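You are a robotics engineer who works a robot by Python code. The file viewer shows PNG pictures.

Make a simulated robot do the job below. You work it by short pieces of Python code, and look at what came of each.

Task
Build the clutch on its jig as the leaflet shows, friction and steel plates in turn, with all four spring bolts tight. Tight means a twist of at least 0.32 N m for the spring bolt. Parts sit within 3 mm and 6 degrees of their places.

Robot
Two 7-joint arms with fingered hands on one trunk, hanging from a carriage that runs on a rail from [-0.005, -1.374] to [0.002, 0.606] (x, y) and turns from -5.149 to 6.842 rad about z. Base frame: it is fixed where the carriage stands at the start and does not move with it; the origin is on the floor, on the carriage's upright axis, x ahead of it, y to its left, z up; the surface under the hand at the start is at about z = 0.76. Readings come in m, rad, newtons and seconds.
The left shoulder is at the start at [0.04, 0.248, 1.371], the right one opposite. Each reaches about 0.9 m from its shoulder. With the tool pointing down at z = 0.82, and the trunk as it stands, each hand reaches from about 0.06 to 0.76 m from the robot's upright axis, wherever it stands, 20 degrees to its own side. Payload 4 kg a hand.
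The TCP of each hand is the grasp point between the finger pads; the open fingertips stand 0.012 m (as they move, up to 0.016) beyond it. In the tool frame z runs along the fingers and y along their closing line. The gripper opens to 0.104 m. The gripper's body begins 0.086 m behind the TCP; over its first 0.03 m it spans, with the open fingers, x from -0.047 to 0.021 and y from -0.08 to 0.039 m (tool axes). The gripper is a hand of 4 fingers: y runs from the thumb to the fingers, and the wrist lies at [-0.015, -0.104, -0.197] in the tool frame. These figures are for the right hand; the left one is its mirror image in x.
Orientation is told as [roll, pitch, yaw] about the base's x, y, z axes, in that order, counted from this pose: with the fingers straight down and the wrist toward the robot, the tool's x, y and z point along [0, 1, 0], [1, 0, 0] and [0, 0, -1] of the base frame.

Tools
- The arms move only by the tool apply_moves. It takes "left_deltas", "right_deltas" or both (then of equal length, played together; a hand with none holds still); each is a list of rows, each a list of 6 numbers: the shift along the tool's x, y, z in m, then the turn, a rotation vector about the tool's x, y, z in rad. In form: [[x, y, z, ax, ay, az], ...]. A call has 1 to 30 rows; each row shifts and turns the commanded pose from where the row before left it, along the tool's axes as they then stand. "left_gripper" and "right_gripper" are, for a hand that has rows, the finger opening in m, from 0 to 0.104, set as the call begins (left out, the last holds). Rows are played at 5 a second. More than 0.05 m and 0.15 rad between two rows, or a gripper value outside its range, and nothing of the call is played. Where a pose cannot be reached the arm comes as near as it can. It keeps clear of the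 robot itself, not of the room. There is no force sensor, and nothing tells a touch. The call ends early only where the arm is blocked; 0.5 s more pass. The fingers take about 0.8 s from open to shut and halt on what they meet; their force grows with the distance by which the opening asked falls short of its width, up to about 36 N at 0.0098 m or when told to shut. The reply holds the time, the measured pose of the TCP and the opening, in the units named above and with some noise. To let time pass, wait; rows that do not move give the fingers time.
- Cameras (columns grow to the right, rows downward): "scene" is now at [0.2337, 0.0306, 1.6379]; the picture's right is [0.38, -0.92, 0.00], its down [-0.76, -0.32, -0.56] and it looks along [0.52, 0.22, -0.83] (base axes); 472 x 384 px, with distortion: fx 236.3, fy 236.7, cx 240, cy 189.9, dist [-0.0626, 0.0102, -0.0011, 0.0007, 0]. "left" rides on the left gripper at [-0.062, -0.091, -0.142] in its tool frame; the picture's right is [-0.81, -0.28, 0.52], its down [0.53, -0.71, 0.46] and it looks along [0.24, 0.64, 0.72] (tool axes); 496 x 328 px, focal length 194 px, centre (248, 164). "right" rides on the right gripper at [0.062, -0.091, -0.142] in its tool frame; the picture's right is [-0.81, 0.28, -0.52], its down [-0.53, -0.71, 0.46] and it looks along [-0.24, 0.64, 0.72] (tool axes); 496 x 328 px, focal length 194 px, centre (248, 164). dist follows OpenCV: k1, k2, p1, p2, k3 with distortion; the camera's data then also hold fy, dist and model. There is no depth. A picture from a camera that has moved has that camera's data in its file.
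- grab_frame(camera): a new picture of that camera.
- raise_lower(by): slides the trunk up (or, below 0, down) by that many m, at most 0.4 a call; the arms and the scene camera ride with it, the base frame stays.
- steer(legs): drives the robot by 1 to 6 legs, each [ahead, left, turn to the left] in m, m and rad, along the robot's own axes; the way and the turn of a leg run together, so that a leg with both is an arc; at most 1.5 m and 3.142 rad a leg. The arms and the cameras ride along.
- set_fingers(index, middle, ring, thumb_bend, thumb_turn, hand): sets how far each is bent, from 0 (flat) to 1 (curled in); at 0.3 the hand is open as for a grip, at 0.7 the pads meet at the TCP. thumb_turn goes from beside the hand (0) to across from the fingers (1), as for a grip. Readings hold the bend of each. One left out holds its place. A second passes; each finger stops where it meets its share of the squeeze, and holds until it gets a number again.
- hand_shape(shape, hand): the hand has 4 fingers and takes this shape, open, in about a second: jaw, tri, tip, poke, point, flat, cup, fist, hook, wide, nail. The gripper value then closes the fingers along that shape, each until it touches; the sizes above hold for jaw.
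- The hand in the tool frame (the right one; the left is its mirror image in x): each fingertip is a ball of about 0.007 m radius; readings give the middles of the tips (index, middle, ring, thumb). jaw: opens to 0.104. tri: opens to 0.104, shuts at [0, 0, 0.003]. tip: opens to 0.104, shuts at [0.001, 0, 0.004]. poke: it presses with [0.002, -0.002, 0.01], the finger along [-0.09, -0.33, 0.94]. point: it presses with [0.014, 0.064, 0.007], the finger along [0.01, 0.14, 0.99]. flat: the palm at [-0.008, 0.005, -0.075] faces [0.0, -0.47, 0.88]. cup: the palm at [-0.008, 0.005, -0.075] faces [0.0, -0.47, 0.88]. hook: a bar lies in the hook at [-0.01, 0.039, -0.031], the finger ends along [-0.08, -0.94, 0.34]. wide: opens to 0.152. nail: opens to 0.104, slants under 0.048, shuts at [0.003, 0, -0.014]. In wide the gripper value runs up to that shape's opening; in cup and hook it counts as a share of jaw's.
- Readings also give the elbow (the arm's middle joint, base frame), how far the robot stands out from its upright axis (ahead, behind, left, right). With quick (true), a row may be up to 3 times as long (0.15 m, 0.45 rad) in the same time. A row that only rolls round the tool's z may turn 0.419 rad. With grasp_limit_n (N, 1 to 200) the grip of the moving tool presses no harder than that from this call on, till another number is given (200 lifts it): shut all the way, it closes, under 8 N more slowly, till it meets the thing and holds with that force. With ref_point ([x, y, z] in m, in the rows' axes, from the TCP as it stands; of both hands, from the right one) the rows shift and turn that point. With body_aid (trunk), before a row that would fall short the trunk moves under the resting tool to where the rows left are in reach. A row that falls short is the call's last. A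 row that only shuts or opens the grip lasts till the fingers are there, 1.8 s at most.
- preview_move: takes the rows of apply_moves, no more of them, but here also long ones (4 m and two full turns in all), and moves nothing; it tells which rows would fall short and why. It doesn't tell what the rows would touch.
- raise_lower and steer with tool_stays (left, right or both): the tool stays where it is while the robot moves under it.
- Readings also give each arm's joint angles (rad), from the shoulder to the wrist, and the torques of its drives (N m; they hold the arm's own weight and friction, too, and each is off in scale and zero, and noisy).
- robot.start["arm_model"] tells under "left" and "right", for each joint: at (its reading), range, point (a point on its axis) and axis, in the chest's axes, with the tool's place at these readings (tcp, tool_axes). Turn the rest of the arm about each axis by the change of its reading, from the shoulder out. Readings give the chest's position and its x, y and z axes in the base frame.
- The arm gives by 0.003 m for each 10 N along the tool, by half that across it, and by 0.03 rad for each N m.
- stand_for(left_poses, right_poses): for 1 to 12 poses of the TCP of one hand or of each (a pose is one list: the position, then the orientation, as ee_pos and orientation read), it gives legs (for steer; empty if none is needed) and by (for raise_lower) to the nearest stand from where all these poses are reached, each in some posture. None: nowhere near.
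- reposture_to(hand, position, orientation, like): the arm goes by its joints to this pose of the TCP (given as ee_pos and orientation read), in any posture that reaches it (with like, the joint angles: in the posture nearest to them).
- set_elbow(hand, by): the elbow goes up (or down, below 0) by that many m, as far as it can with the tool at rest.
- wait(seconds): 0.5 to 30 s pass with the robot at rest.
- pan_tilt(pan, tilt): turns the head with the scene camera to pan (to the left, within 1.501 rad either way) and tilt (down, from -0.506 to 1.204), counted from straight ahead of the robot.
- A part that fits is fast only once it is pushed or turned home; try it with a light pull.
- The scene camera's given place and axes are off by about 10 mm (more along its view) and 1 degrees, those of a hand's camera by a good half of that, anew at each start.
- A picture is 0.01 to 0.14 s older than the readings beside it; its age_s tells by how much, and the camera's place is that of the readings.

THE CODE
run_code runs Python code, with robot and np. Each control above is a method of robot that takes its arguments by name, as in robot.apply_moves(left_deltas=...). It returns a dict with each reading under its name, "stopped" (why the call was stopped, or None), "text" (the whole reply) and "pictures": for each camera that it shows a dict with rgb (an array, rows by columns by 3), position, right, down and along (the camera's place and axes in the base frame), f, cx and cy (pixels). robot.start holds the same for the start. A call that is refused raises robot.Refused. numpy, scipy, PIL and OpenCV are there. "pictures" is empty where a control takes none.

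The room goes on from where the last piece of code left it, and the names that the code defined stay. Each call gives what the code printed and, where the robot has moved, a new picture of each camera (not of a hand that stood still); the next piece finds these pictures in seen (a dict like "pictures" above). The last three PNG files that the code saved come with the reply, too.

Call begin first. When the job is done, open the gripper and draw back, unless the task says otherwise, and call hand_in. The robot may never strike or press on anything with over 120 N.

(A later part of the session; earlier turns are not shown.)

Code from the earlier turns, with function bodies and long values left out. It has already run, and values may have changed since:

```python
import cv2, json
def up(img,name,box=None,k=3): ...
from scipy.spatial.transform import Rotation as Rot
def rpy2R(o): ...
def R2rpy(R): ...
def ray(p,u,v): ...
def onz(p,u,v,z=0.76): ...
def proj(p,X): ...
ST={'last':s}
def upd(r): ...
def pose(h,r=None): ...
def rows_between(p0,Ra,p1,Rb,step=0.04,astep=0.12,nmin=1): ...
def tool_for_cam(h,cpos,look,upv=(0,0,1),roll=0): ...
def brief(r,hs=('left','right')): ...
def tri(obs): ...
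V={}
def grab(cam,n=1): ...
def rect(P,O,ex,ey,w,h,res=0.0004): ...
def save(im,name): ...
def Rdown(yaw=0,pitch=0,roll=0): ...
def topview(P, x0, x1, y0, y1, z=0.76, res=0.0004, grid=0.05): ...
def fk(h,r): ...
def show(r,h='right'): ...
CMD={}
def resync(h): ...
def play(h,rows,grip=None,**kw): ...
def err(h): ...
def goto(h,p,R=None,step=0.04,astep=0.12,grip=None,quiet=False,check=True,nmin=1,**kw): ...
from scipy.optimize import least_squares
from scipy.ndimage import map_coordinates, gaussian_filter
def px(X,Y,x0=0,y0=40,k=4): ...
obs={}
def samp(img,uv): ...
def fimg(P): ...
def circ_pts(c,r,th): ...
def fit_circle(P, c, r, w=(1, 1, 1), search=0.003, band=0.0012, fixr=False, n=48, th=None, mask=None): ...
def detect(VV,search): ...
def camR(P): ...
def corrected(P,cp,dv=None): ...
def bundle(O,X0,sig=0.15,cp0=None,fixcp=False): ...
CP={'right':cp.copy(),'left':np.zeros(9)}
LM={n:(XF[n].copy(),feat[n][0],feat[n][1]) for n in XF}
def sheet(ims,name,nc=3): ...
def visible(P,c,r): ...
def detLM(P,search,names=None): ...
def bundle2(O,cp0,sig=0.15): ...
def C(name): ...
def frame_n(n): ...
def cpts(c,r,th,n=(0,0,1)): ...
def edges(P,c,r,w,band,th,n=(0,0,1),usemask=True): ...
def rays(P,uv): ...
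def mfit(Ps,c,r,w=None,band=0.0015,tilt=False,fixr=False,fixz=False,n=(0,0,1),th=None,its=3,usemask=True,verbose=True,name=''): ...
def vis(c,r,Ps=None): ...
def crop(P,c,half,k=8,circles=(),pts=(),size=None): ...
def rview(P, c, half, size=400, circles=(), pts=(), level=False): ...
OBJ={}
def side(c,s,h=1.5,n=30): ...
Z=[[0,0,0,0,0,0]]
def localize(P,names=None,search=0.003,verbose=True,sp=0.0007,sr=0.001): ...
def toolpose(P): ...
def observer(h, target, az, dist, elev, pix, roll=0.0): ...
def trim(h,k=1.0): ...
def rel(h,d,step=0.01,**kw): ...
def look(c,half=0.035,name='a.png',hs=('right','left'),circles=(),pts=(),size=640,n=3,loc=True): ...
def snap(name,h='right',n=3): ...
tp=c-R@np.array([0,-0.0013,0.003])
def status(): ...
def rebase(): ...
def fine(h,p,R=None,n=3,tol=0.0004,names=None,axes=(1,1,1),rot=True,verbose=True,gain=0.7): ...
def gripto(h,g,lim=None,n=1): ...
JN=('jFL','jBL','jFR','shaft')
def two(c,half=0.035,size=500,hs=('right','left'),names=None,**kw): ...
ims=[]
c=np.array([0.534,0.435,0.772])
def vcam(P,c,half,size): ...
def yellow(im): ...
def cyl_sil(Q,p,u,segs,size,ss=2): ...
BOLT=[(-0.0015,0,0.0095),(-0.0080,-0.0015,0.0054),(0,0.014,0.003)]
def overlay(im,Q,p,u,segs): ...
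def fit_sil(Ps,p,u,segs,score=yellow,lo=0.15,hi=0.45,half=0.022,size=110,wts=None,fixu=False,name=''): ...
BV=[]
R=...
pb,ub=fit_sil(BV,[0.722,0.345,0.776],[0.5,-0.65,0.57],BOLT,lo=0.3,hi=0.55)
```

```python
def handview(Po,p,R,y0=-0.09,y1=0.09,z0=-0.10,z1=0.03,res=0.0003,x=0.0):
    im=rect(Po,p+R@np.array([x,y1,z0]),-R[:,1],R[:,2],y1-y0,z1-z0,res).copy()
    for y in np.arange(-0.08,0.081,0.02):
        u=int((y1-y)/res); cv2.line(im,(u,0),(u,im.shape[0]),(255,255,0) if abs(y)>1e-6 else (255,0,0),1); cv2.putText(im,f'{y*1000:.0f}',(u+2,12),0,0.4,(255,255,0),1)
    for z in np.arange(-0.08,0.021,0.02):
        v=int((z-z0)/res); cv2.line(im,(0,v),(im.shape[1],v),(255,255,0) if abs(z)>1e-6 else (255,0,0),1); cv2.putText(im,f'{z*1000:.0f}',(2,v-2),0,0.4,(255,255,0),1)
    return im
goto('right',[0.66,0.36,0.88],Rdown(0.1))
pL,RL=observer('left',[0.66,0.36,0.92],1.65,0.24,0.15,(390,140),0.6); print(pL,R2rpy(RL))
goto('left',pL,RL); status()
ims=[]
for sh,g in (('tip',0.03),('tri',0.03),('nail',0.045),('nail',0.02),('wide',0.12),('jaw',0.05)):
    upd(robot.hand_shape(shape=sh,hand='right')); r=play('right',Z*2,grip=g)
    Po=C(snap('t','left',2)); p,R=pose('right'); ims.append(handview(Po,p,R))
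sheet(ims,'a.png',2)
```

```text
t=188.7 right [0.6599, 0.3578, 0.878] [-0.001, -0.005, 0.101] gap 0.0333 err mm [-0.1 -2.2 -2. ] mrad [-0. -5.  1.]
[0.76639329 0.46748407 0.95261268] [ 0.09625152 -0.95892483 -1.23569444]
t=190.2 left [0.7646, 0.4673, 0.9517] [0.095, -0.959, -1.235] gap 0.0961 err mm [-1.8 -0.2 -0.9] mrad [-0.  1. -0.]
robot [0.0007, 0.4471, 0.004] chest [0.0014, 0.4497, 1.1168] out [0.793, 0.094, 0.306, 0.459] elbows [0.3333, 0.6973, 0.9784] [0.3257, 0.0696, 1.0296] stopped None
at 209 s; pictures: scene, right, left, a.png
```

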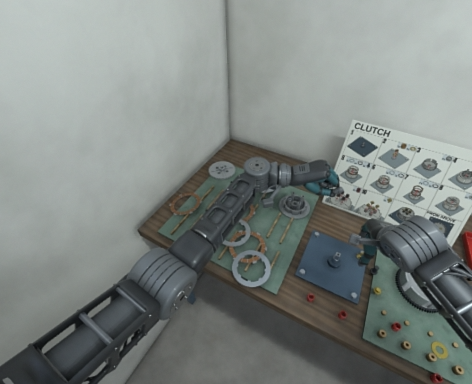

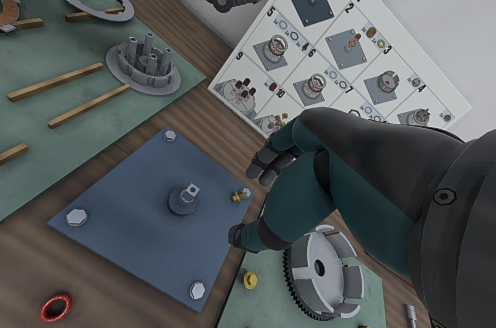

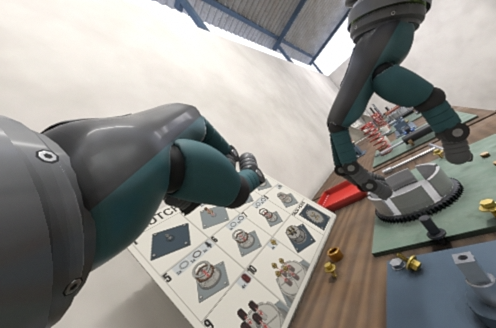

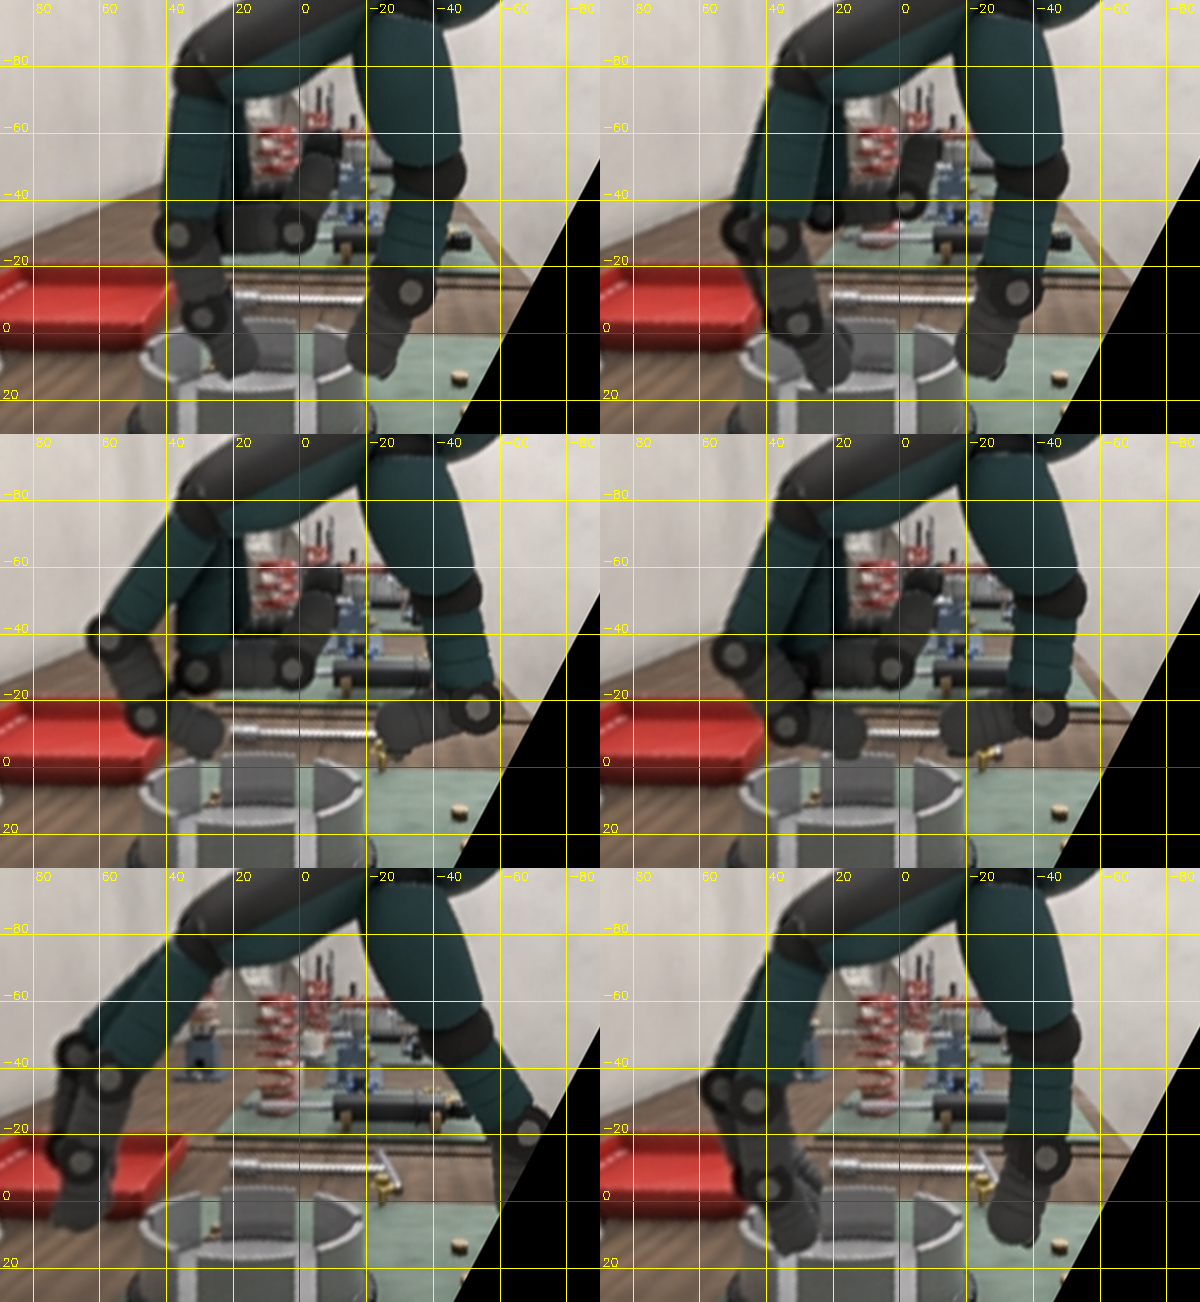

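```python
def localize(P,names=None,search=0.004,verbose=True,sp=0.0013,sr=0.0015):
    h=P['hand']; d=np.zeros(6); o=[]
    for it in range(2):
        o=detLM(corrected(P,CP[h],d),search if it==0 else 0.001,names)
        if not o: break
        X=np.array([LM[n][0] for n,_ in o]); uv=np.array([u for _,u in o])
        def res(d):
            e=(proj(corrected(P,CP[h],d),X)-uv).ravel()/0.12
            return np.concatenate([d[:3]/sp,d[3:]/sr,np.sign(e)*np.sqrt(8*(np.sqrt(1+e*e/4)-1))])
        so=least_squares(res,d,x_scale=0.001); d=so.x
    P['dv']=d; P['nlm']=len(o)
    if verbose: print('loc',h,[n for n,_ in o],'dv',(d*1000).round(1),'res px',(np.abs(so.fun[6:]).max()*0.12).round(2) if o else None)
    return C(P)
def Rtilt(yaw,al):  # tilt about the closing line; al>0: tool z swings toward tool -x (body leans to +x side)
    return Rdown(yaw)@Rot.from_rotvec([0,-al,0]).as_matrix()
upd(robot.hand_shape(shape='tip',hand='right')); play('right',Z,grip=0.03)
pL,RL=observer('left',[0.715,0.36,0.80],1.65,0.29,0.6,(400,130),0.5); print(pL)
goto('left',pL,RL)
yw=np.arctan2(ub[1],ub[0])+np.pi/2; R=Rtilt(yw,np.radians(35)); print(yw,R[:,2],np.degrees(np.arccos(R[:,2]@ub)))
fc=pb-ub*0.00075
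tp=fc+[0,0,0.0007]-R@np.array([0.0004,0,0.0035])
goto('right',tp+[0,0,0.09],R); trim('right',0.5)
goto('right',tp+[0,0,0.035],R,step=0.012)
fine('right',tp+[0,0,0.035],R,n=2,names=JN)
ims=[]; two(fc,0.05,names=JN); sheet(ims,'a.png',2)
```

```text
[0.82636165 0.4983635  0.89084794]
Traceback (most recent call last):
  File "code37", line 19, in <module>
    goto('left',pL,RL)
    ~~~~^^^^^^^^^^^^^^
  File "code13", line 30, in goto
    raise RuntimeError(pv['text'])
RuntimeError: left hand would fall short: row 3, 4, 5 (row 3: the arm is stretched; short by 0.02 m and 0.105 rad; no clear posture reaches the last pose from here; with body_aid the robot looks for a place from which the rows are in reach)
left fingertips at the last pose, as now bent (base frame): [[0.801, 0.522, 0.936], [0.814, 0.53, 0.938], [0.826, 0.54, 0.942], [0.808, 0.482, 0.911]]
at 211 s; pictures: scene, right
```

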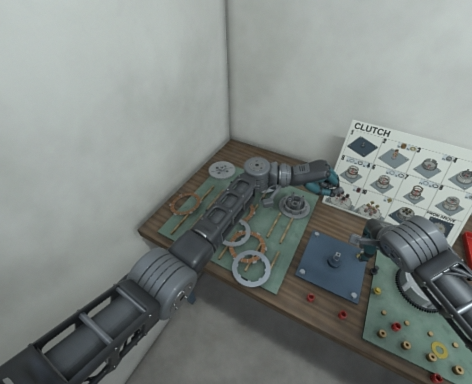

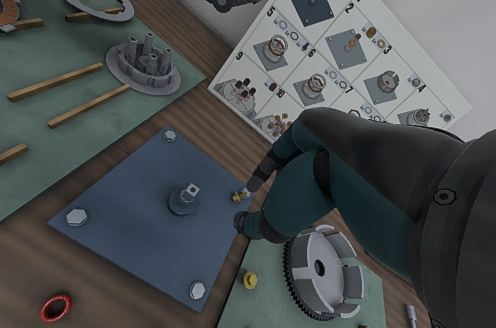

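```python
pL,RL=observer('left',[0.69,0.39,0.80],1.85,0.27,0.6,(400,130),0.5); OBS1=(pL,RL)
goto('left',pL,RL)
yw=np.arctan2(ub[1],ub[0])+np.pi/2; R=Rtilt(yw,np.radians(35)); print(yw,R[:,2],np.degrees(np.arccos(R[:,2]@ub)))
fc=pb-ub*0.00075
tp=fc+[0,0,0.0007]-R@np.array([0.0004,0,0.0035])
goto('right',tp+[0,0,0.09],R); trim('right',0.5)
goto('right',tp+[0,0,0.035],R,step=0.012)
fine('right',tp+[0,0,0.035],R,n=2,names=JN)
ims=[]; two(fc,0.05,names=JN); sheet(ims,'a.png',2)
```

```text
t=212.9 left [0.773, 0.5316, 0.8777] [0.153, -0.487, -0.988] gap 0.0961 err mm [-3.2 -0.3 -1.9] mrad [-2.  2.  0.]
1.0251357696708974 [ 0.49028434 -0.29767633 -0.81915204] 82.52501538302701
t=215.5 right [0.7159, 0.3422, 0.8684] [-0.612, -0.001, 1.027] gap 0.0314 err mm [-1.3  0.6 -1.6] mrad [ 0. -1.  2.]
t=216.9 right [0.717, 0.3409, 0.8133] [-0.611, -0.002, 1.027] gap 0.0314 err mm [-0.2 -0.7 -1.7] mrad [ 2. -1.  2.]
fine right [ 0.2 -0.7  1.2] [-3.  1. -0.] lm3 -> [-0.  -0.6  0.6] [-3.  1. -1.] lm3 -> [-0.5  0.3 -0.7] [-2.  2. -0.] lm3
at 218 s; pictures: scene, right, left, a.png
```

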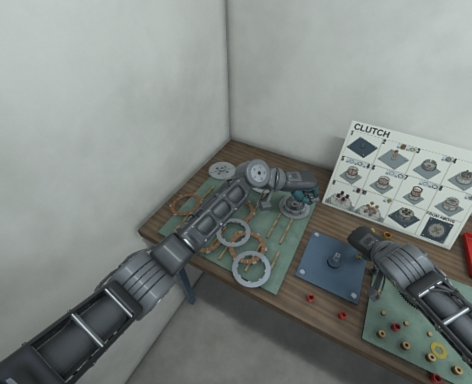

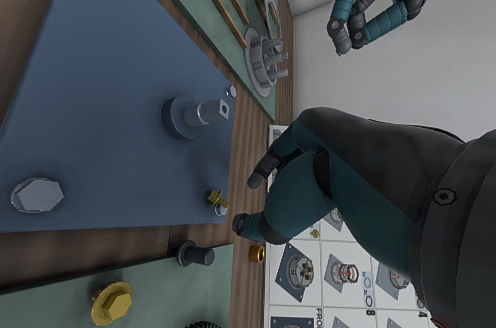

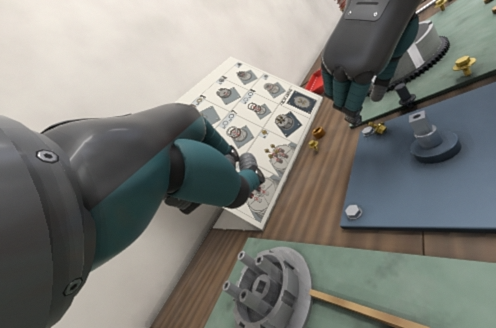

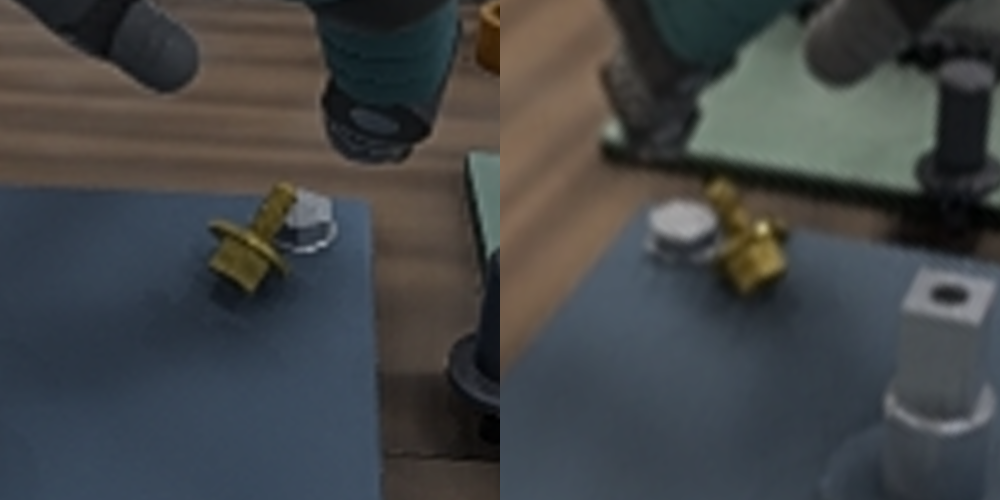

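```python
BV=BV[:2]+[C('kright'),C('kleft')]
pb,ub=fit_sil(BV,pb,ub,BOLT,lo=0.3,hi=0.55)
fc=pb-ub*0.00075; tp=fc+[0,0,0.0007]-R@np.array([0.0004,0,0.0035])
rel('right',[0,0,-0.02],0.005)
fine('right',tp+[0,0,0.015],R,n=2,names=JN)
ims=[]; two(fc,0.05,names=JN)
rel('right',[0,0,-0.0145],0.004)
fine('right',tp,R,n=2,names=JN)
p,Rr=toolpose(V['tright']); tips=np.array(ST['last']['right_fingertips']); print(tips[[0,3]])
two(fc,0.05,names=JN,pts=[p+Rr@tips[0],p+Rr@tips[3],fc]); sheet(ims,'a.png',2)
```

```text
p [0.7195 0.3403 0.7763] u [ 0.658 -0.48   0.58 ] tilt from down deg 125.4
t=219.1 right [0.7185, 0.342, 0.7949] [-0.611, -0.003, 1.028] gap 0.0314 err mm [ 1.2  1.3 -1.3] mrad [ 2. -2.  3.]
fine right [ 0.6 -1.4 -1.1] [-3.  2. -0.] lm3 -> [-0.3  0.3 -0.7] [-3.  1. -1.] lm3 -> [-0.4  0.4 -0.4] [-3.  2.  1.] lm3
t=221.4 right [0.718, 0.3407, 0.7797] [-0.61, -0.001, 1.026] gap 0.0314 err mm [ 0.5  0.8 -0.8] mrad [1. 0. 1.]
fine right [ 1.1  0.  -0.2] [-1.  1.  1.] lm2 -> [-0.   0.4 -0.2] [-0.  1. -0.] lm2 -> [-0.8  0.3 -0.1] [-2.  1.  0.] lm2
[[ 0.      0.0218  0.0038]
 [ 0.0006 -0.0225  0.0029]]
at 222 s; pictures: scene, right, a.png
```

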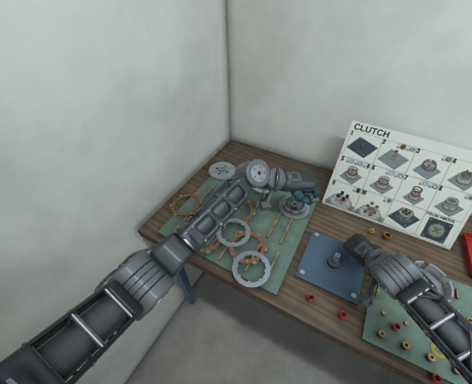

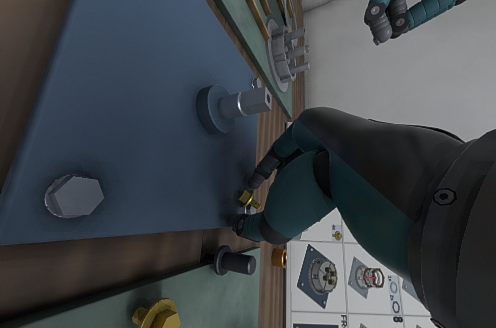

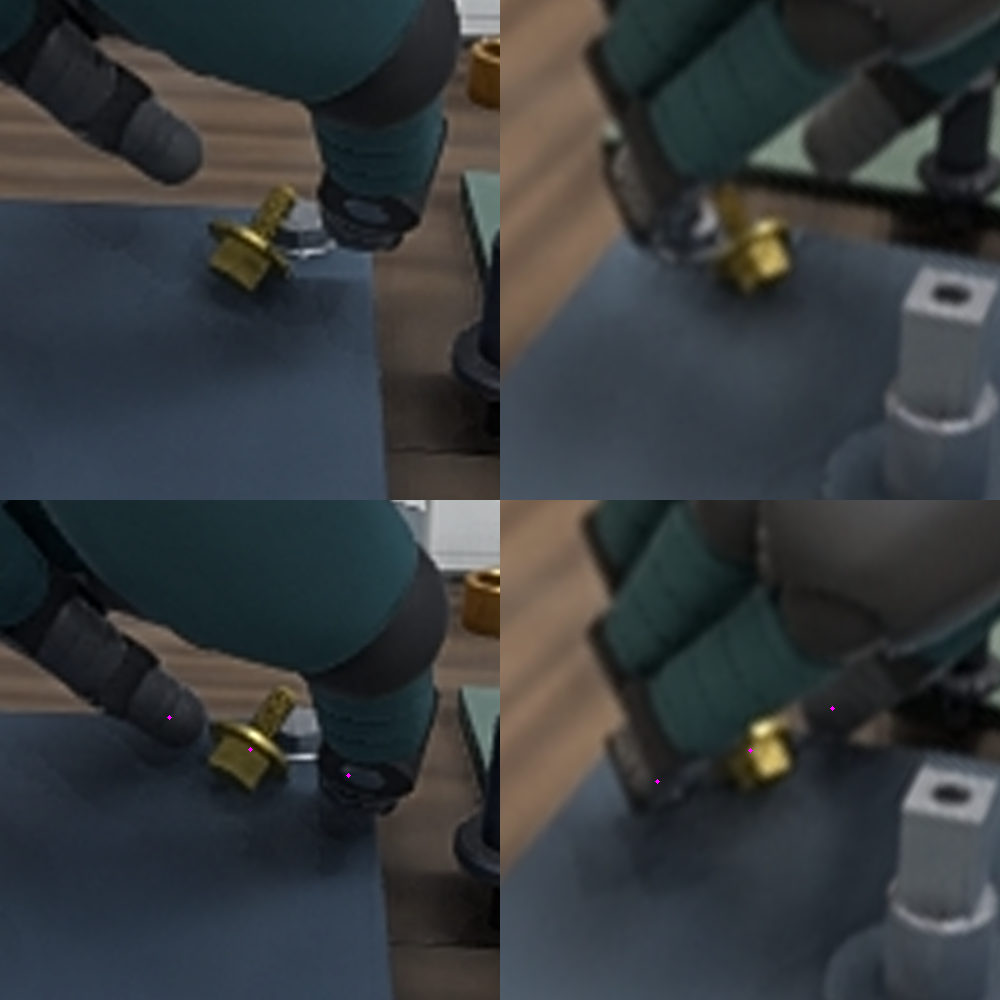

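```python
gripto('right',0.0,4)
ims=[]; two(fc,0.035,names=JN)
rel('right',[0,0,0.008],0.004); print(ST['last']['right_fingertips'])
Q=two(fc+[0,0,0.008],0.035,names=JN); sheet(ims,'a.png',2)
```

```text
t=223.6 grip right 0.0 -> gap 0.0163 tips [[0.0017, 0.0116, 0.0035], [-0.0074, -0.0039, -0.0511], [-0.0244, -0.0072, -0.0579], [-0.0003, -0.013, 0.0022]]
t=224.5 right [0.7195, 0.3396, 0.7867] [-0.609, -0.002, 1.027] gap 0.0051 err mm [ 1.3 -0.6 -1.5] mrad [3. 1. 2.]
[[0.0009, 0.0087, 0.0044], [-0.0084, -0.0042, -0.0482], [-0.0249, -0.0063, -0.0556], [0.0001, -0.0098, 0.0027]]
at 225 s; pictures: scene, right, a.png
```

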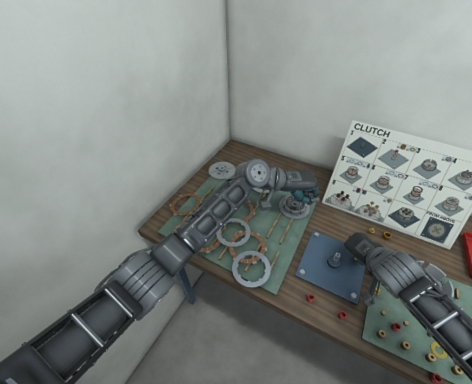

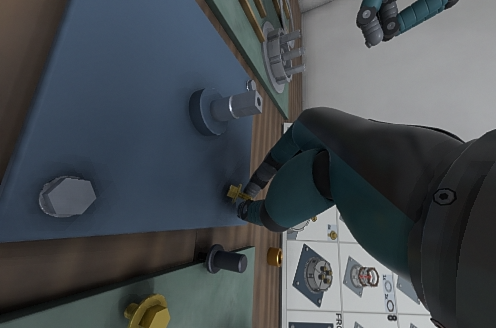

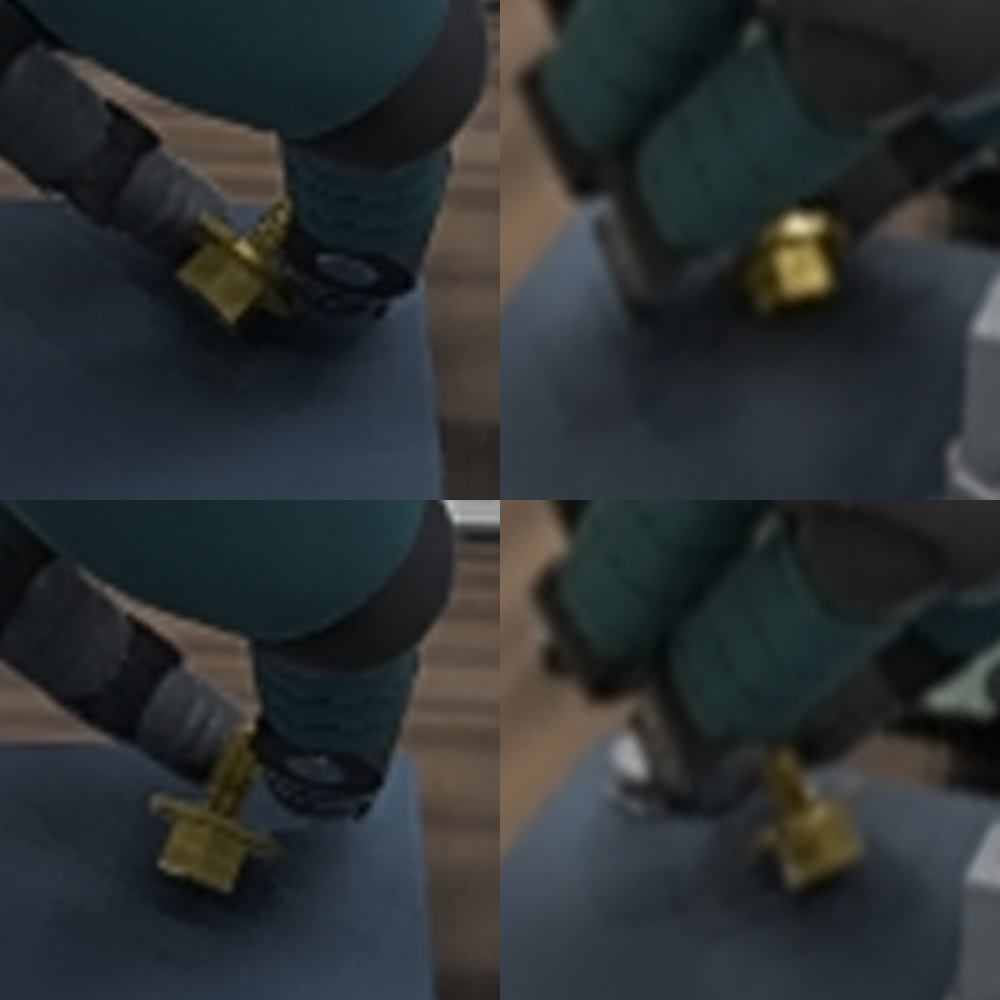

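```python
r=upd(robot.wait(seconds=0.5)); print(r['right_finger_gap'],r['right_fingertips'])
ims=[]; Q=two(fc+[-0.005,0.003,0.004],0.03,names=JN)
pb,ub=fit_sil([Q['right'],Q['left']],fc+[-0.006,0.003,0],[0.6,-0.35,0.7],BOLT,lo=0.3,hi=0.55)
ims+=[overlay(rview(P,pb,0.03,500),vcam(P,pb,0.03,500),pb,ub,BOLT) for P in Q.values()]
sheet(ims,'a.png',2)
```

```text
0.002 [[0.001, 0.0085, 0.0039], [-0.0086, -0.0037, -0.0497], [-0.0252, -0.0068, -0.0571], [-0.0005, -0.0079, 0.0034]]
 p [0.7104 0.345  0.7766] u [ 0.523 -0.342  0.781] tilt from down deg 141.3
at 225 s; pictures: scene, a.png
```

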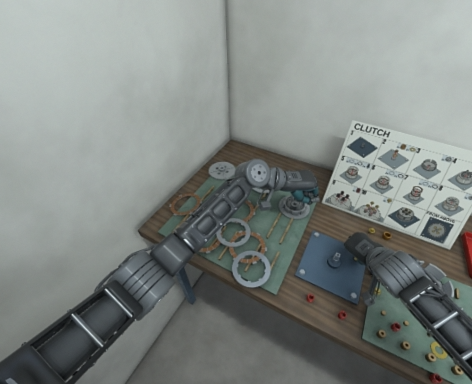

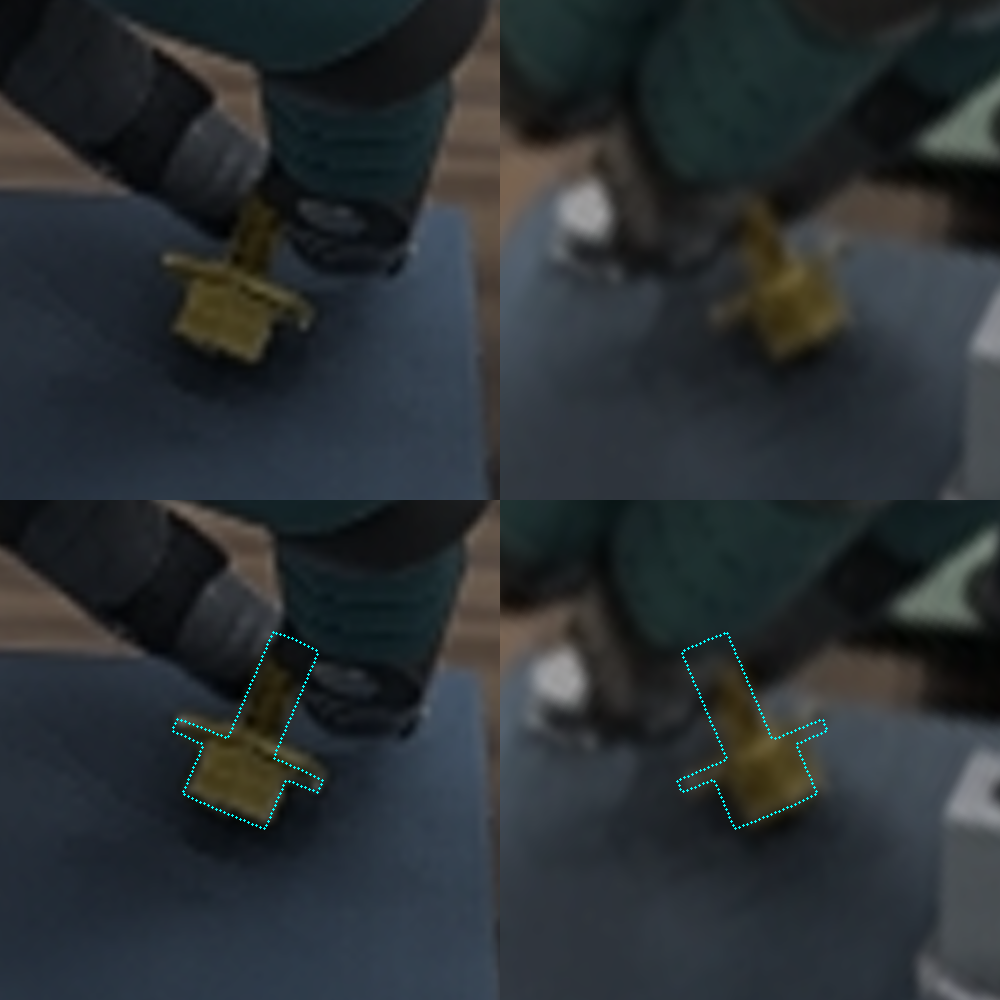

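```python
gripto('right',0.03)
rel('right',[0,0,0.03],0.006)
Q=two(fc,0.03,names=JN)
pb,ub=fit_sil([Q['right'],Q['left']],[0.711,0.345,0.776],[0.66,-0.45,0.58],BOLT,lo=0.3,hi=0.55)
ims=[overlay(rview(P,pb,0.03,500),vcam(P,pb,0.03,500),pb,ub,BOLT) for P in Q.values()]
sheet(ims,'a.png',2)
```

```text
t=226.3 grip right 0.03 -> gap 0.0299 tips [[0.0002, 0.0216, 0.0041], [-0.009, -0.0041, -0.0474], [-0.0254, -0.0074, -0.0562], [-0.0003, -0.0228, 0.0023]]
t=227.7 right [0.7201, 0.3398, 0.8185] [-0.609, -0.002, 1.027] gap 0.0301 err mm [ 1.9 -0.4  0.3] mrad [3. 1. 2.]
 p [0.7135 0.342  0.7763] u [ 0.609 -0.286  0.74 ] tilt from down deg 137.7
at 228 s; pictures: scene, right, a.png
```

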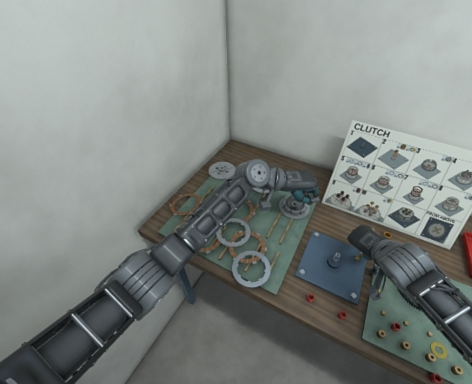

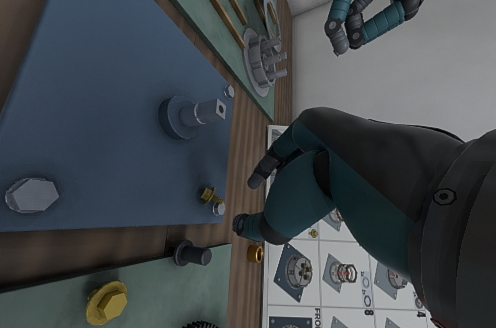

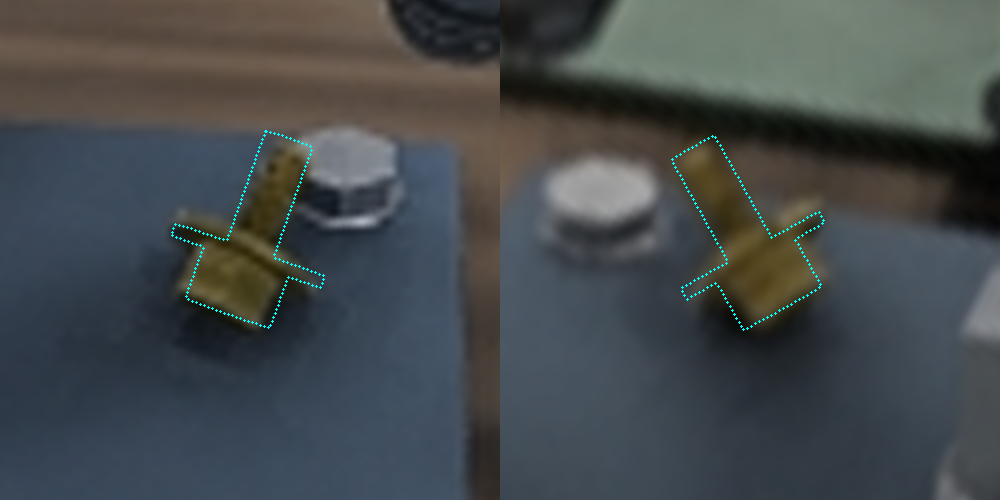

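```python
Pb=C('kright')
im1=rview(Pb,OBJ['bolt2'][:3],0.018,600)
rel('right',[0,0,0.05],0.02)
goto('right',[0.66,0.38,0.89],Rdown(0.0)); trim('right',0.5)
pL,RL=observer('left',[0.66,0.38,0.89],1.57,0.12,0.0,(420,150),0.6); print(pL,R2rpy(RL))
goto('left',pL+[0,0.06,0],RL); goto('left',pL,RL,step=0.02)
def handview2(Po,p,R,hy=0.035,z0=-0.035,z1=0.02,res=0.0001):
    im=rect(Po,p+R@np.array([0,hy,z0]),-R[:,1],R[:,2],2*hy,z1-z0,res).copy()
    for y in np.arange(-0.03,0.031,0.01):
        for z in np.arange(-0.03,0.021,0.01):
            cv2.circle(im,(int((hy-y)/res),int((z-z0)/res)),2,(255,255,0) if abs(y)+abs(z)>1e-6 else (255,0,0),-1)
    for t in np.array(ST['last']['right_fingertips'])[[0,3]]:
        cv2.circle(im,(int((hy-t[1])/res),int((t[2]-z0)/res)),int(0.007/res),(0,255,255),1)
    return im
ims=[]
for sh,g in (('tip',0.02),('tip',0.01),('nail',0.02),('nail',0.01)):
    if ST['last']['right_shape']!=sh: upd(robot.hand_shape(shape=sh,hand='right'))
    r=play('right',Z*2,grip=g,grasp_limit_n=200)
    Po=C(snap('t','left',3)); p,R=pose('right'); ims.append(handview2(Po,p,R))
sheet(ims,'a.png',2); save(im1,'b.png')
```

```text
t=228.7 right [0.7199, 0.3386, 0.8669] [-0.609, -0.002, 1.027] gap 0.0301 err mm [ 1.7 -1.6 -1.3] mrad [3. 1. 2.]
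t=231.1 right [0.6605, 0.3811, 0.8903] [0.004, -0.004, -0.002] gap 0.0301 err mm [0.5 1.1 0.3] mrad [ 4. -4. -2.]
[0.78123728 0.37090758 0.92160063] [-0.02241725 -1.192405   -1.15814084]
Traceback (most recent call last):
  File "code43", line 7, in <module>
    goto('left',pL+[0,0.06,0],RL); goto('left',pL,RL,step=0.02)
    ~~~~^^^^^^^^^^^^^^^^^^^^^^^^^
  File "code13", line 30, in goto
    raise RuntimeError(pv['text'])
RuntimeError: left hand would fall short: row 6, 7 (row 6: the arm is stretched; short by 0.013 m and 0.105 rad; the last pose is in reach with the trunk moved by -0.15 m; with body_aid the robot looks for a place from which the rows are in reach)
left fingertips at the last pose, as now bent (base frame): [[0.754, 0.48, 0.937], [0.768, 0.487, 0.935], [0.781, 0.497, 0.934], [0.758, 0.434, 0.944]]
at 231 s; pictures: scene, right
```

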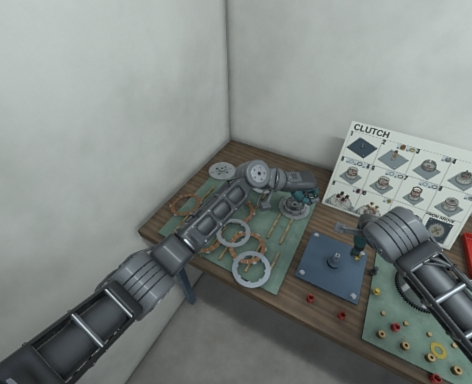

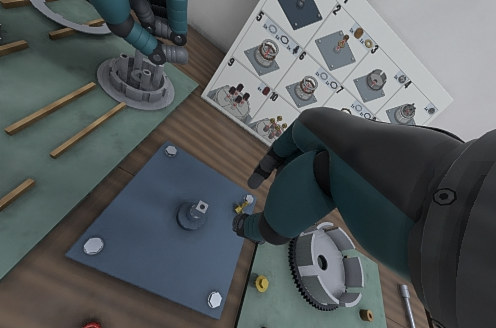

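```python
goto('right',[0.57,0.36,0.92],Rdown(0.3)); trim('right',0.5)
pL,RL=observer('left',[0.57,0.36,0.92],1.87,0.13,0.0,(420,150),0.6); print(pL,R2rpy(RL))
goto('left',pL+[0,0.08,0],RL); goto('left',pL,RL,step=0.02)
def handview2(Po,p,R,hy=0.035,z0=-0.035,z1=0.02,res=0.0001):
    im=rect(Po,p+R@np.array([0,hy,z0]),-R[:,1],R[:,2],2*hy,z1-z0,res).copy()
    for y in np.arange(-0.03,0.031,0.01):
        for z in np.arange(-0.03,0.021,0.01):
            cv2.circle(im,(int((hy-y)/res),int((z-z0)/res)),2,(255,255,0) if abs(y)+abs(z)>1e-6 else (255,0,0),-1)
    for t in np.array(ST['last']['right_fingertips'])[[0,3]]:
        cv2.circle(im,(int((hy-t[1])/res),int((t[2]-z0)/res)),int(0.007/res),(0,255,255),1)
    return im
ims=[]
for sh,g in (('tip',0.02),('tip',0.01),('nail',0.02),('nail',0.01)):
    if ST['last']['right_shape']!=sh: upd(robot.hand_shape(shape=sh,hand='right'))
    r=play('right',Z*2,grip=g,grasp_limit_n=200)
    Po=C(snap('t','left',3)); p,R=pose('right'); ims.append(handview2(Po,p,R))
sheet(ims,'a.png',2); save(im1,'b.png')
```

```text
t=232.2 right [0.5718, 0.3604, 0.921] [0.0, 0.001, 0.306] gap 0.0301 err mm [1.8 0.4 1. ] mrad [-0.  1.  6.]
[0.6855618  0.39669746 0.95160063] [-0.02241725 -1.192405   -0.85814084]
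t=234.0 left [0.6841, 0.4765, 0.95] [-0.019, -1.189, -0.858] gap 0.0961 err mm [-1.5 -0.2 -1.6] mrad [3. 1. 3.]
t=235.3 left [0.6845, 0.3975, 0.9505] [-0.018, -1.188, -0.857] gap 0.0961 err mm [-1.1  0.8 -1.1] mrad [4. 2. 5.]
at 242 s; pictures: scene, right, left, a.png, b.png
```

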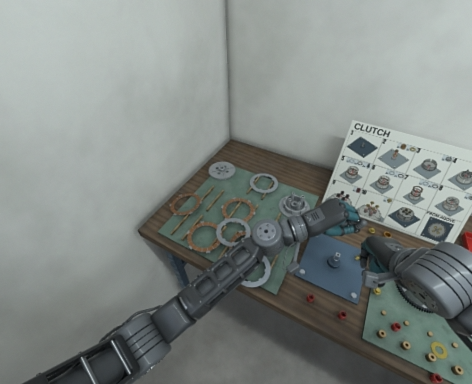

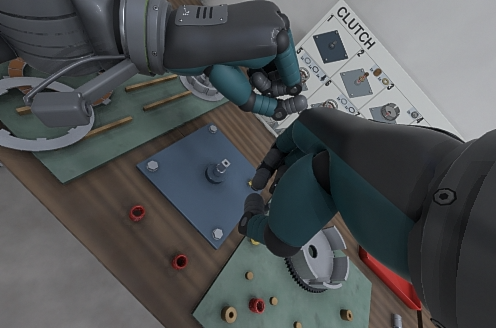

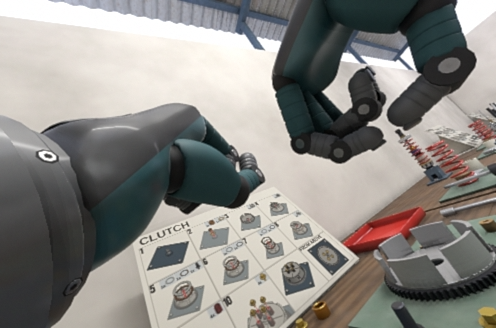

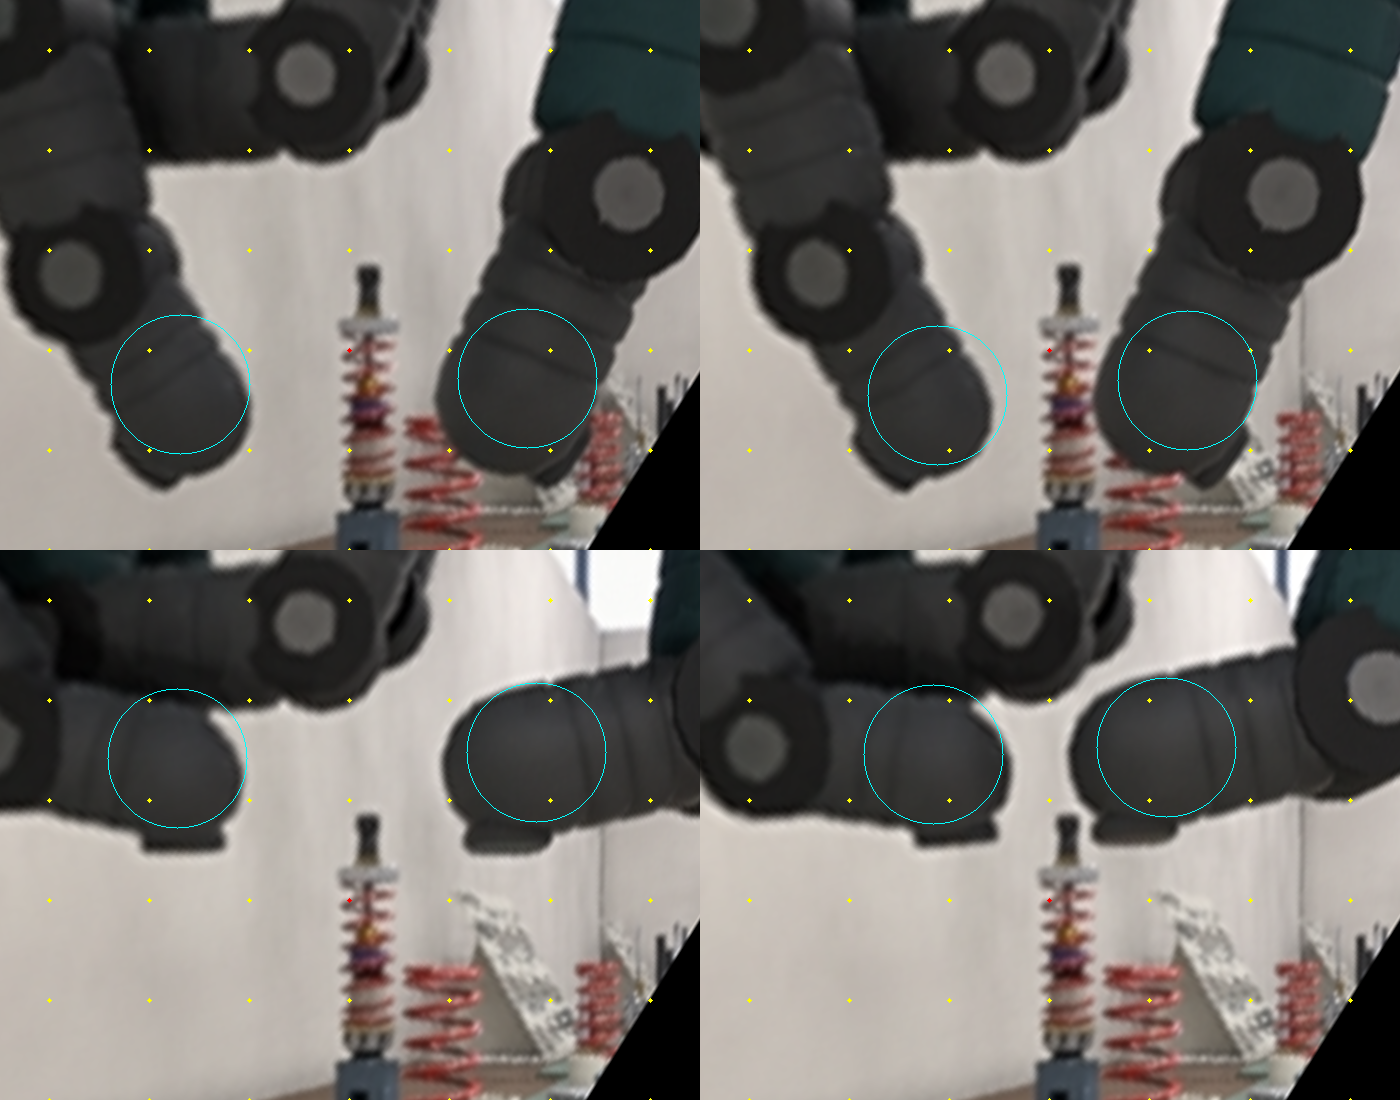

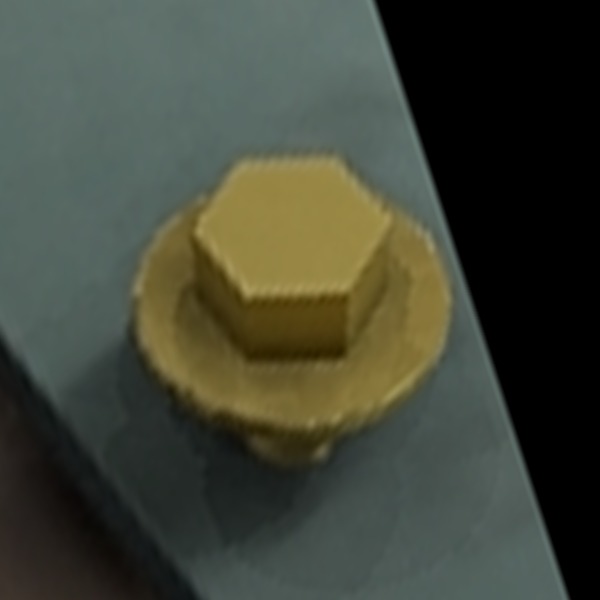

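```python
goto('left',CMD['left'][0]+[0,0.10,0],None); goto('left',OBS1[0]+[0,0,0.05],OBS1[1])
for n in ('peg1','peg2','peg3','hold1','hold2','hold3'):
    X,r_,w=LM[n]
    if n[0]=='h': mfit(vis(X,0.012),X,0.009,(1,0,-0.3),name=n+' top',th=side(X,'far'))
    c=np.array([X[0],X[1],0.767]); mfit(vis(c,0.012),c,0.005 if n[0]=='p' else 0.009,(0.3,-1,-1),name=n+' bottom',th=side(c,'near',1.3),band=0.002)
print('matBL',tri([(corrected(o[0],CP['right'],o[0].get('dv')),o[1],o[2]) for o in obs['matBL']]))
W=OBJ['washer'][:3]
sheet([rview(C(v),W,0.03,450) for v in ('j4','c1','c7','l6','l8','c2')],'a.png')
```

```text
t=242.9 left [0.685, 0.4998, 0.9505] [-0.018, -1.188, -0.857] gap 0.0961 err mm [-0.6  3.1 -1.1] mrad [4. 2. 5.]
t=244.6 left [0.7776, 0.5324, 0.9281] [0.149, -0.485, -0.988] gap 0.0961 err mm [ 1.4  0.5 -1.5] mrad [-2.  6. -2.]
peg1 bottom c [0.5828 0.2538 0.7693] r 0.0056 tilt [0. 0.] views 20 pts 542 inl 0.93 rms 0.17
peg2 bottom c [0.5825 0.1987 0.7688] r 0.0055 tilt [0. 0.] views 17 pts 474 inl 0.91 rms 0.17
peg3 bottom c [0.5825 0.1434 0.7689] r 0.0057 tilt [0. 0.] views 12 pts 340 inl 0.91 rms 0.17
hold1 top c [0.5266 0.254  0.7823] r 0.008 tilt [0. 0.] views 14 pts 420 inl 1.0 rms 0.13
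hold1 bottom c [0.5267 0.254  0.768 ] r 0.0082 tilt [0. 0.] views 13 pts 358 inl 0.93 rms 0.15
hold2 top c [0.5263 0.1989 0.7818] r 0.0081 tilt [0. 0.] views 10 pts 300 inl 0.99 rms 0.15
hold2 bottom c [0.5265 0.1989 0.7679] r 0.0083 tilt [0. 0.] views 11 pts 313 inl 0.93 rms 0.16
hold3 top c [0.5261 0.1437 0.7819] r 0.008 tilt [0. 0.] views 8 pts 240 inl 1.0 rms 0.14
hold3 bottom c [0.5262 0.1437 0.7677] r 0.0083 tilt [0. 0.] views 8 pts 232 inl 0.98 rms 0.15
matBL (array([0.77400806, 0.29036074, 0.76641776]), [[-0.2, 0.1], [-0.2, 0.2], [0.1, 0.2], [0.4, -0.5]])
at 245 s; pictures: scene, left, a.png
```

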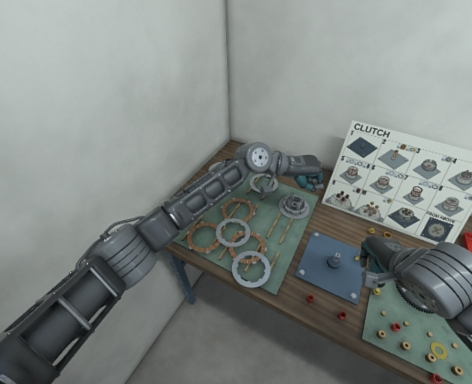

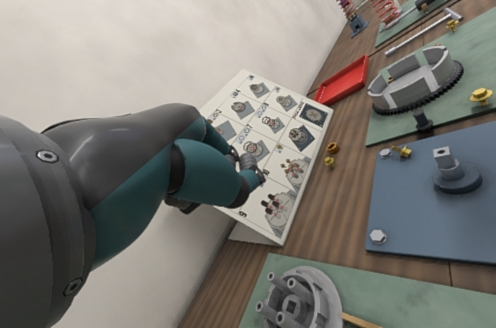

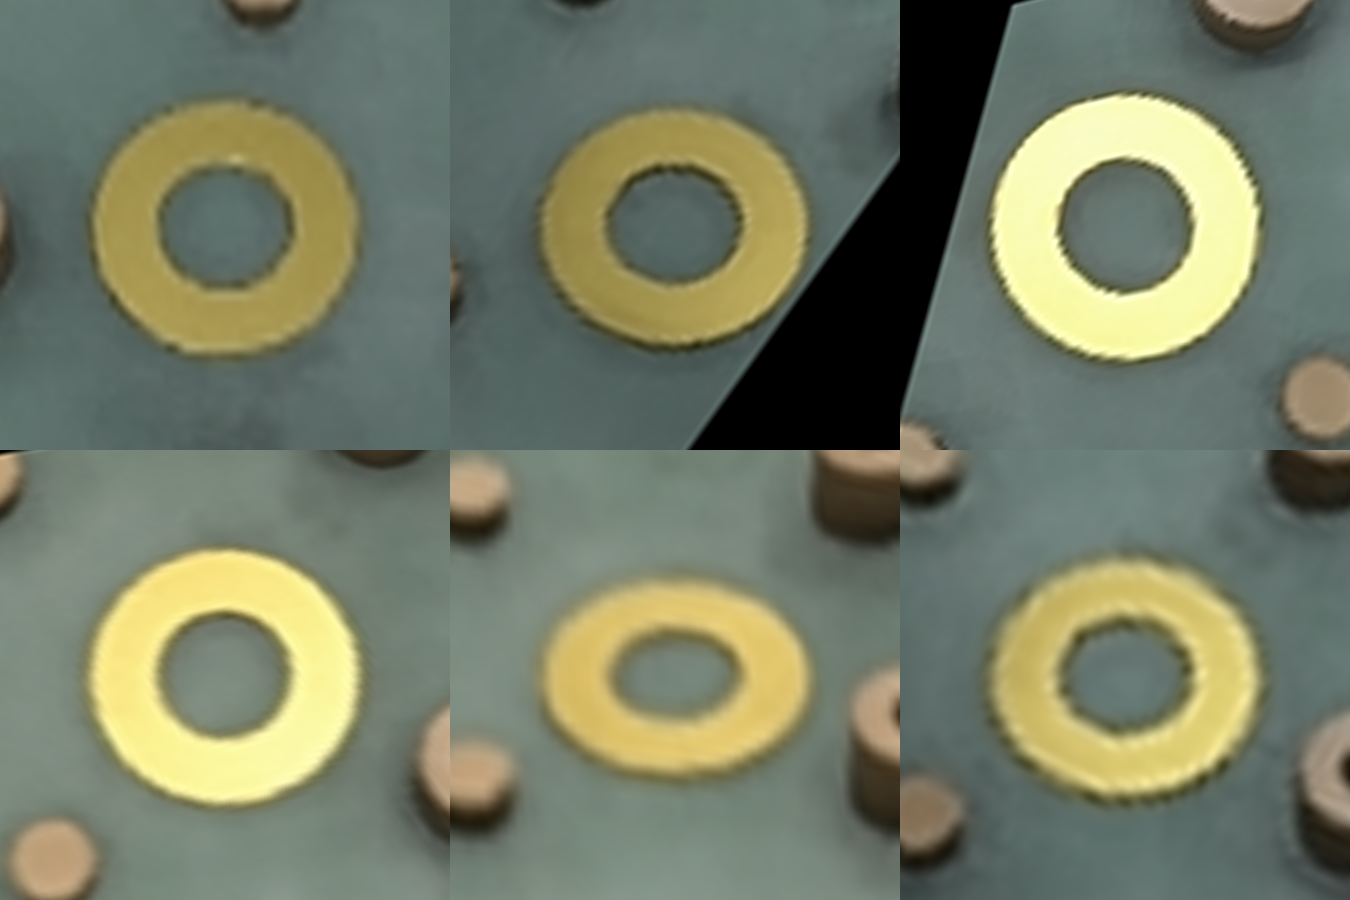

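```python
MN=('peg1','peg2','peg3','peg4','hold1','hold2','hold3','hold4','bhole')
R=Rdown(0.1); W=OBJ['washer'][:3]; zmat=0.7675
# nail shape: middle of the tips at tool (0.001,0,.), nails' underside at tool z=-0.005
tp=np.array([W[0],W[1],zmat])-R@np.array([0.0012,0,-0.005])
goto('right',tp+[0,0,0.10],R,grip=0.046); trim('right',0.5)
pL,RL=observer('left',W+[0,0,0.01],1.7,0.24,0.5,(400,140),0.65); print(pL,R2rpy(RL))
goto('left',[0.70,0.42,0.93],RL); goto('left',pL,RL); status()
goto('right',tp+[0,0,0.025],R,step=0.015)
fine('right',tp+[0,0,0.025],R,n=2,names=MN)
ims=[]; two(W+[0,0,0.01],0.05,names=MN); sheet(ims,'a.png',2); print(ST['last']['right_fingertips'])
```

```text
t=246.7 right [0.5565, 0.1185, 0.8602] [0.0, -0.004, 0.104] gap 0.0445 err mm [ 1.1 -2.1 -2.3] mrad [ 0. -4.  4.]
[0.66082504 0.21650333 0.85255457] [ 0.27005192 -0.64587131 -1.30458256]
t=247.9 left [0.6999, 0.4188, 0.9298] [0.263, -0.643, -1.301] gap 0.0961 err mm [-0.1 -1.2 -0.2] mrad [ 1.  6. -1.]
t=249.6 left [0.6601, 0.2168, 0.85] [0.263, -0.643, -1.301] gap 0.0961 err mm [-0.7  0.3 -2.6] mrad [ 1.  6. -1.]
robot [0.0006, 0.4471, 0.004] chest [0.0006, 0.4504, 1.122] out [0.687, 0.094, 0.311, 0.624] elbows [0.3161, 0.6413, 0.9541] [0.1562, -0.0997, 1.067] stopped None
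t=251.2 right [0.5559, 0.1199, 0.7871] [0.0, -0.004, 0.104] gap 0.0445 err mm [ 0.5 -0.7 -0.4] mrad [ 0. -4.  4.]
fine right [ 0.3 -0.1 -0.4] [-1. -1. -1.] lm7 -> [ 1.1 -0.   0.3] [-1. -0. -3.] lm7 -> [-0.3  0.6  0.4] [-2. -0. -4.] lm7
[[0.0013, 0.0292, -0.0144], [-0.0091, -0.0037, -0.0471], [-0.0254, -0.0061, -0.0552], [0.0009, -0.03, -0.0132]]
at 252 s; pictures: scene, right, left, a.png
```

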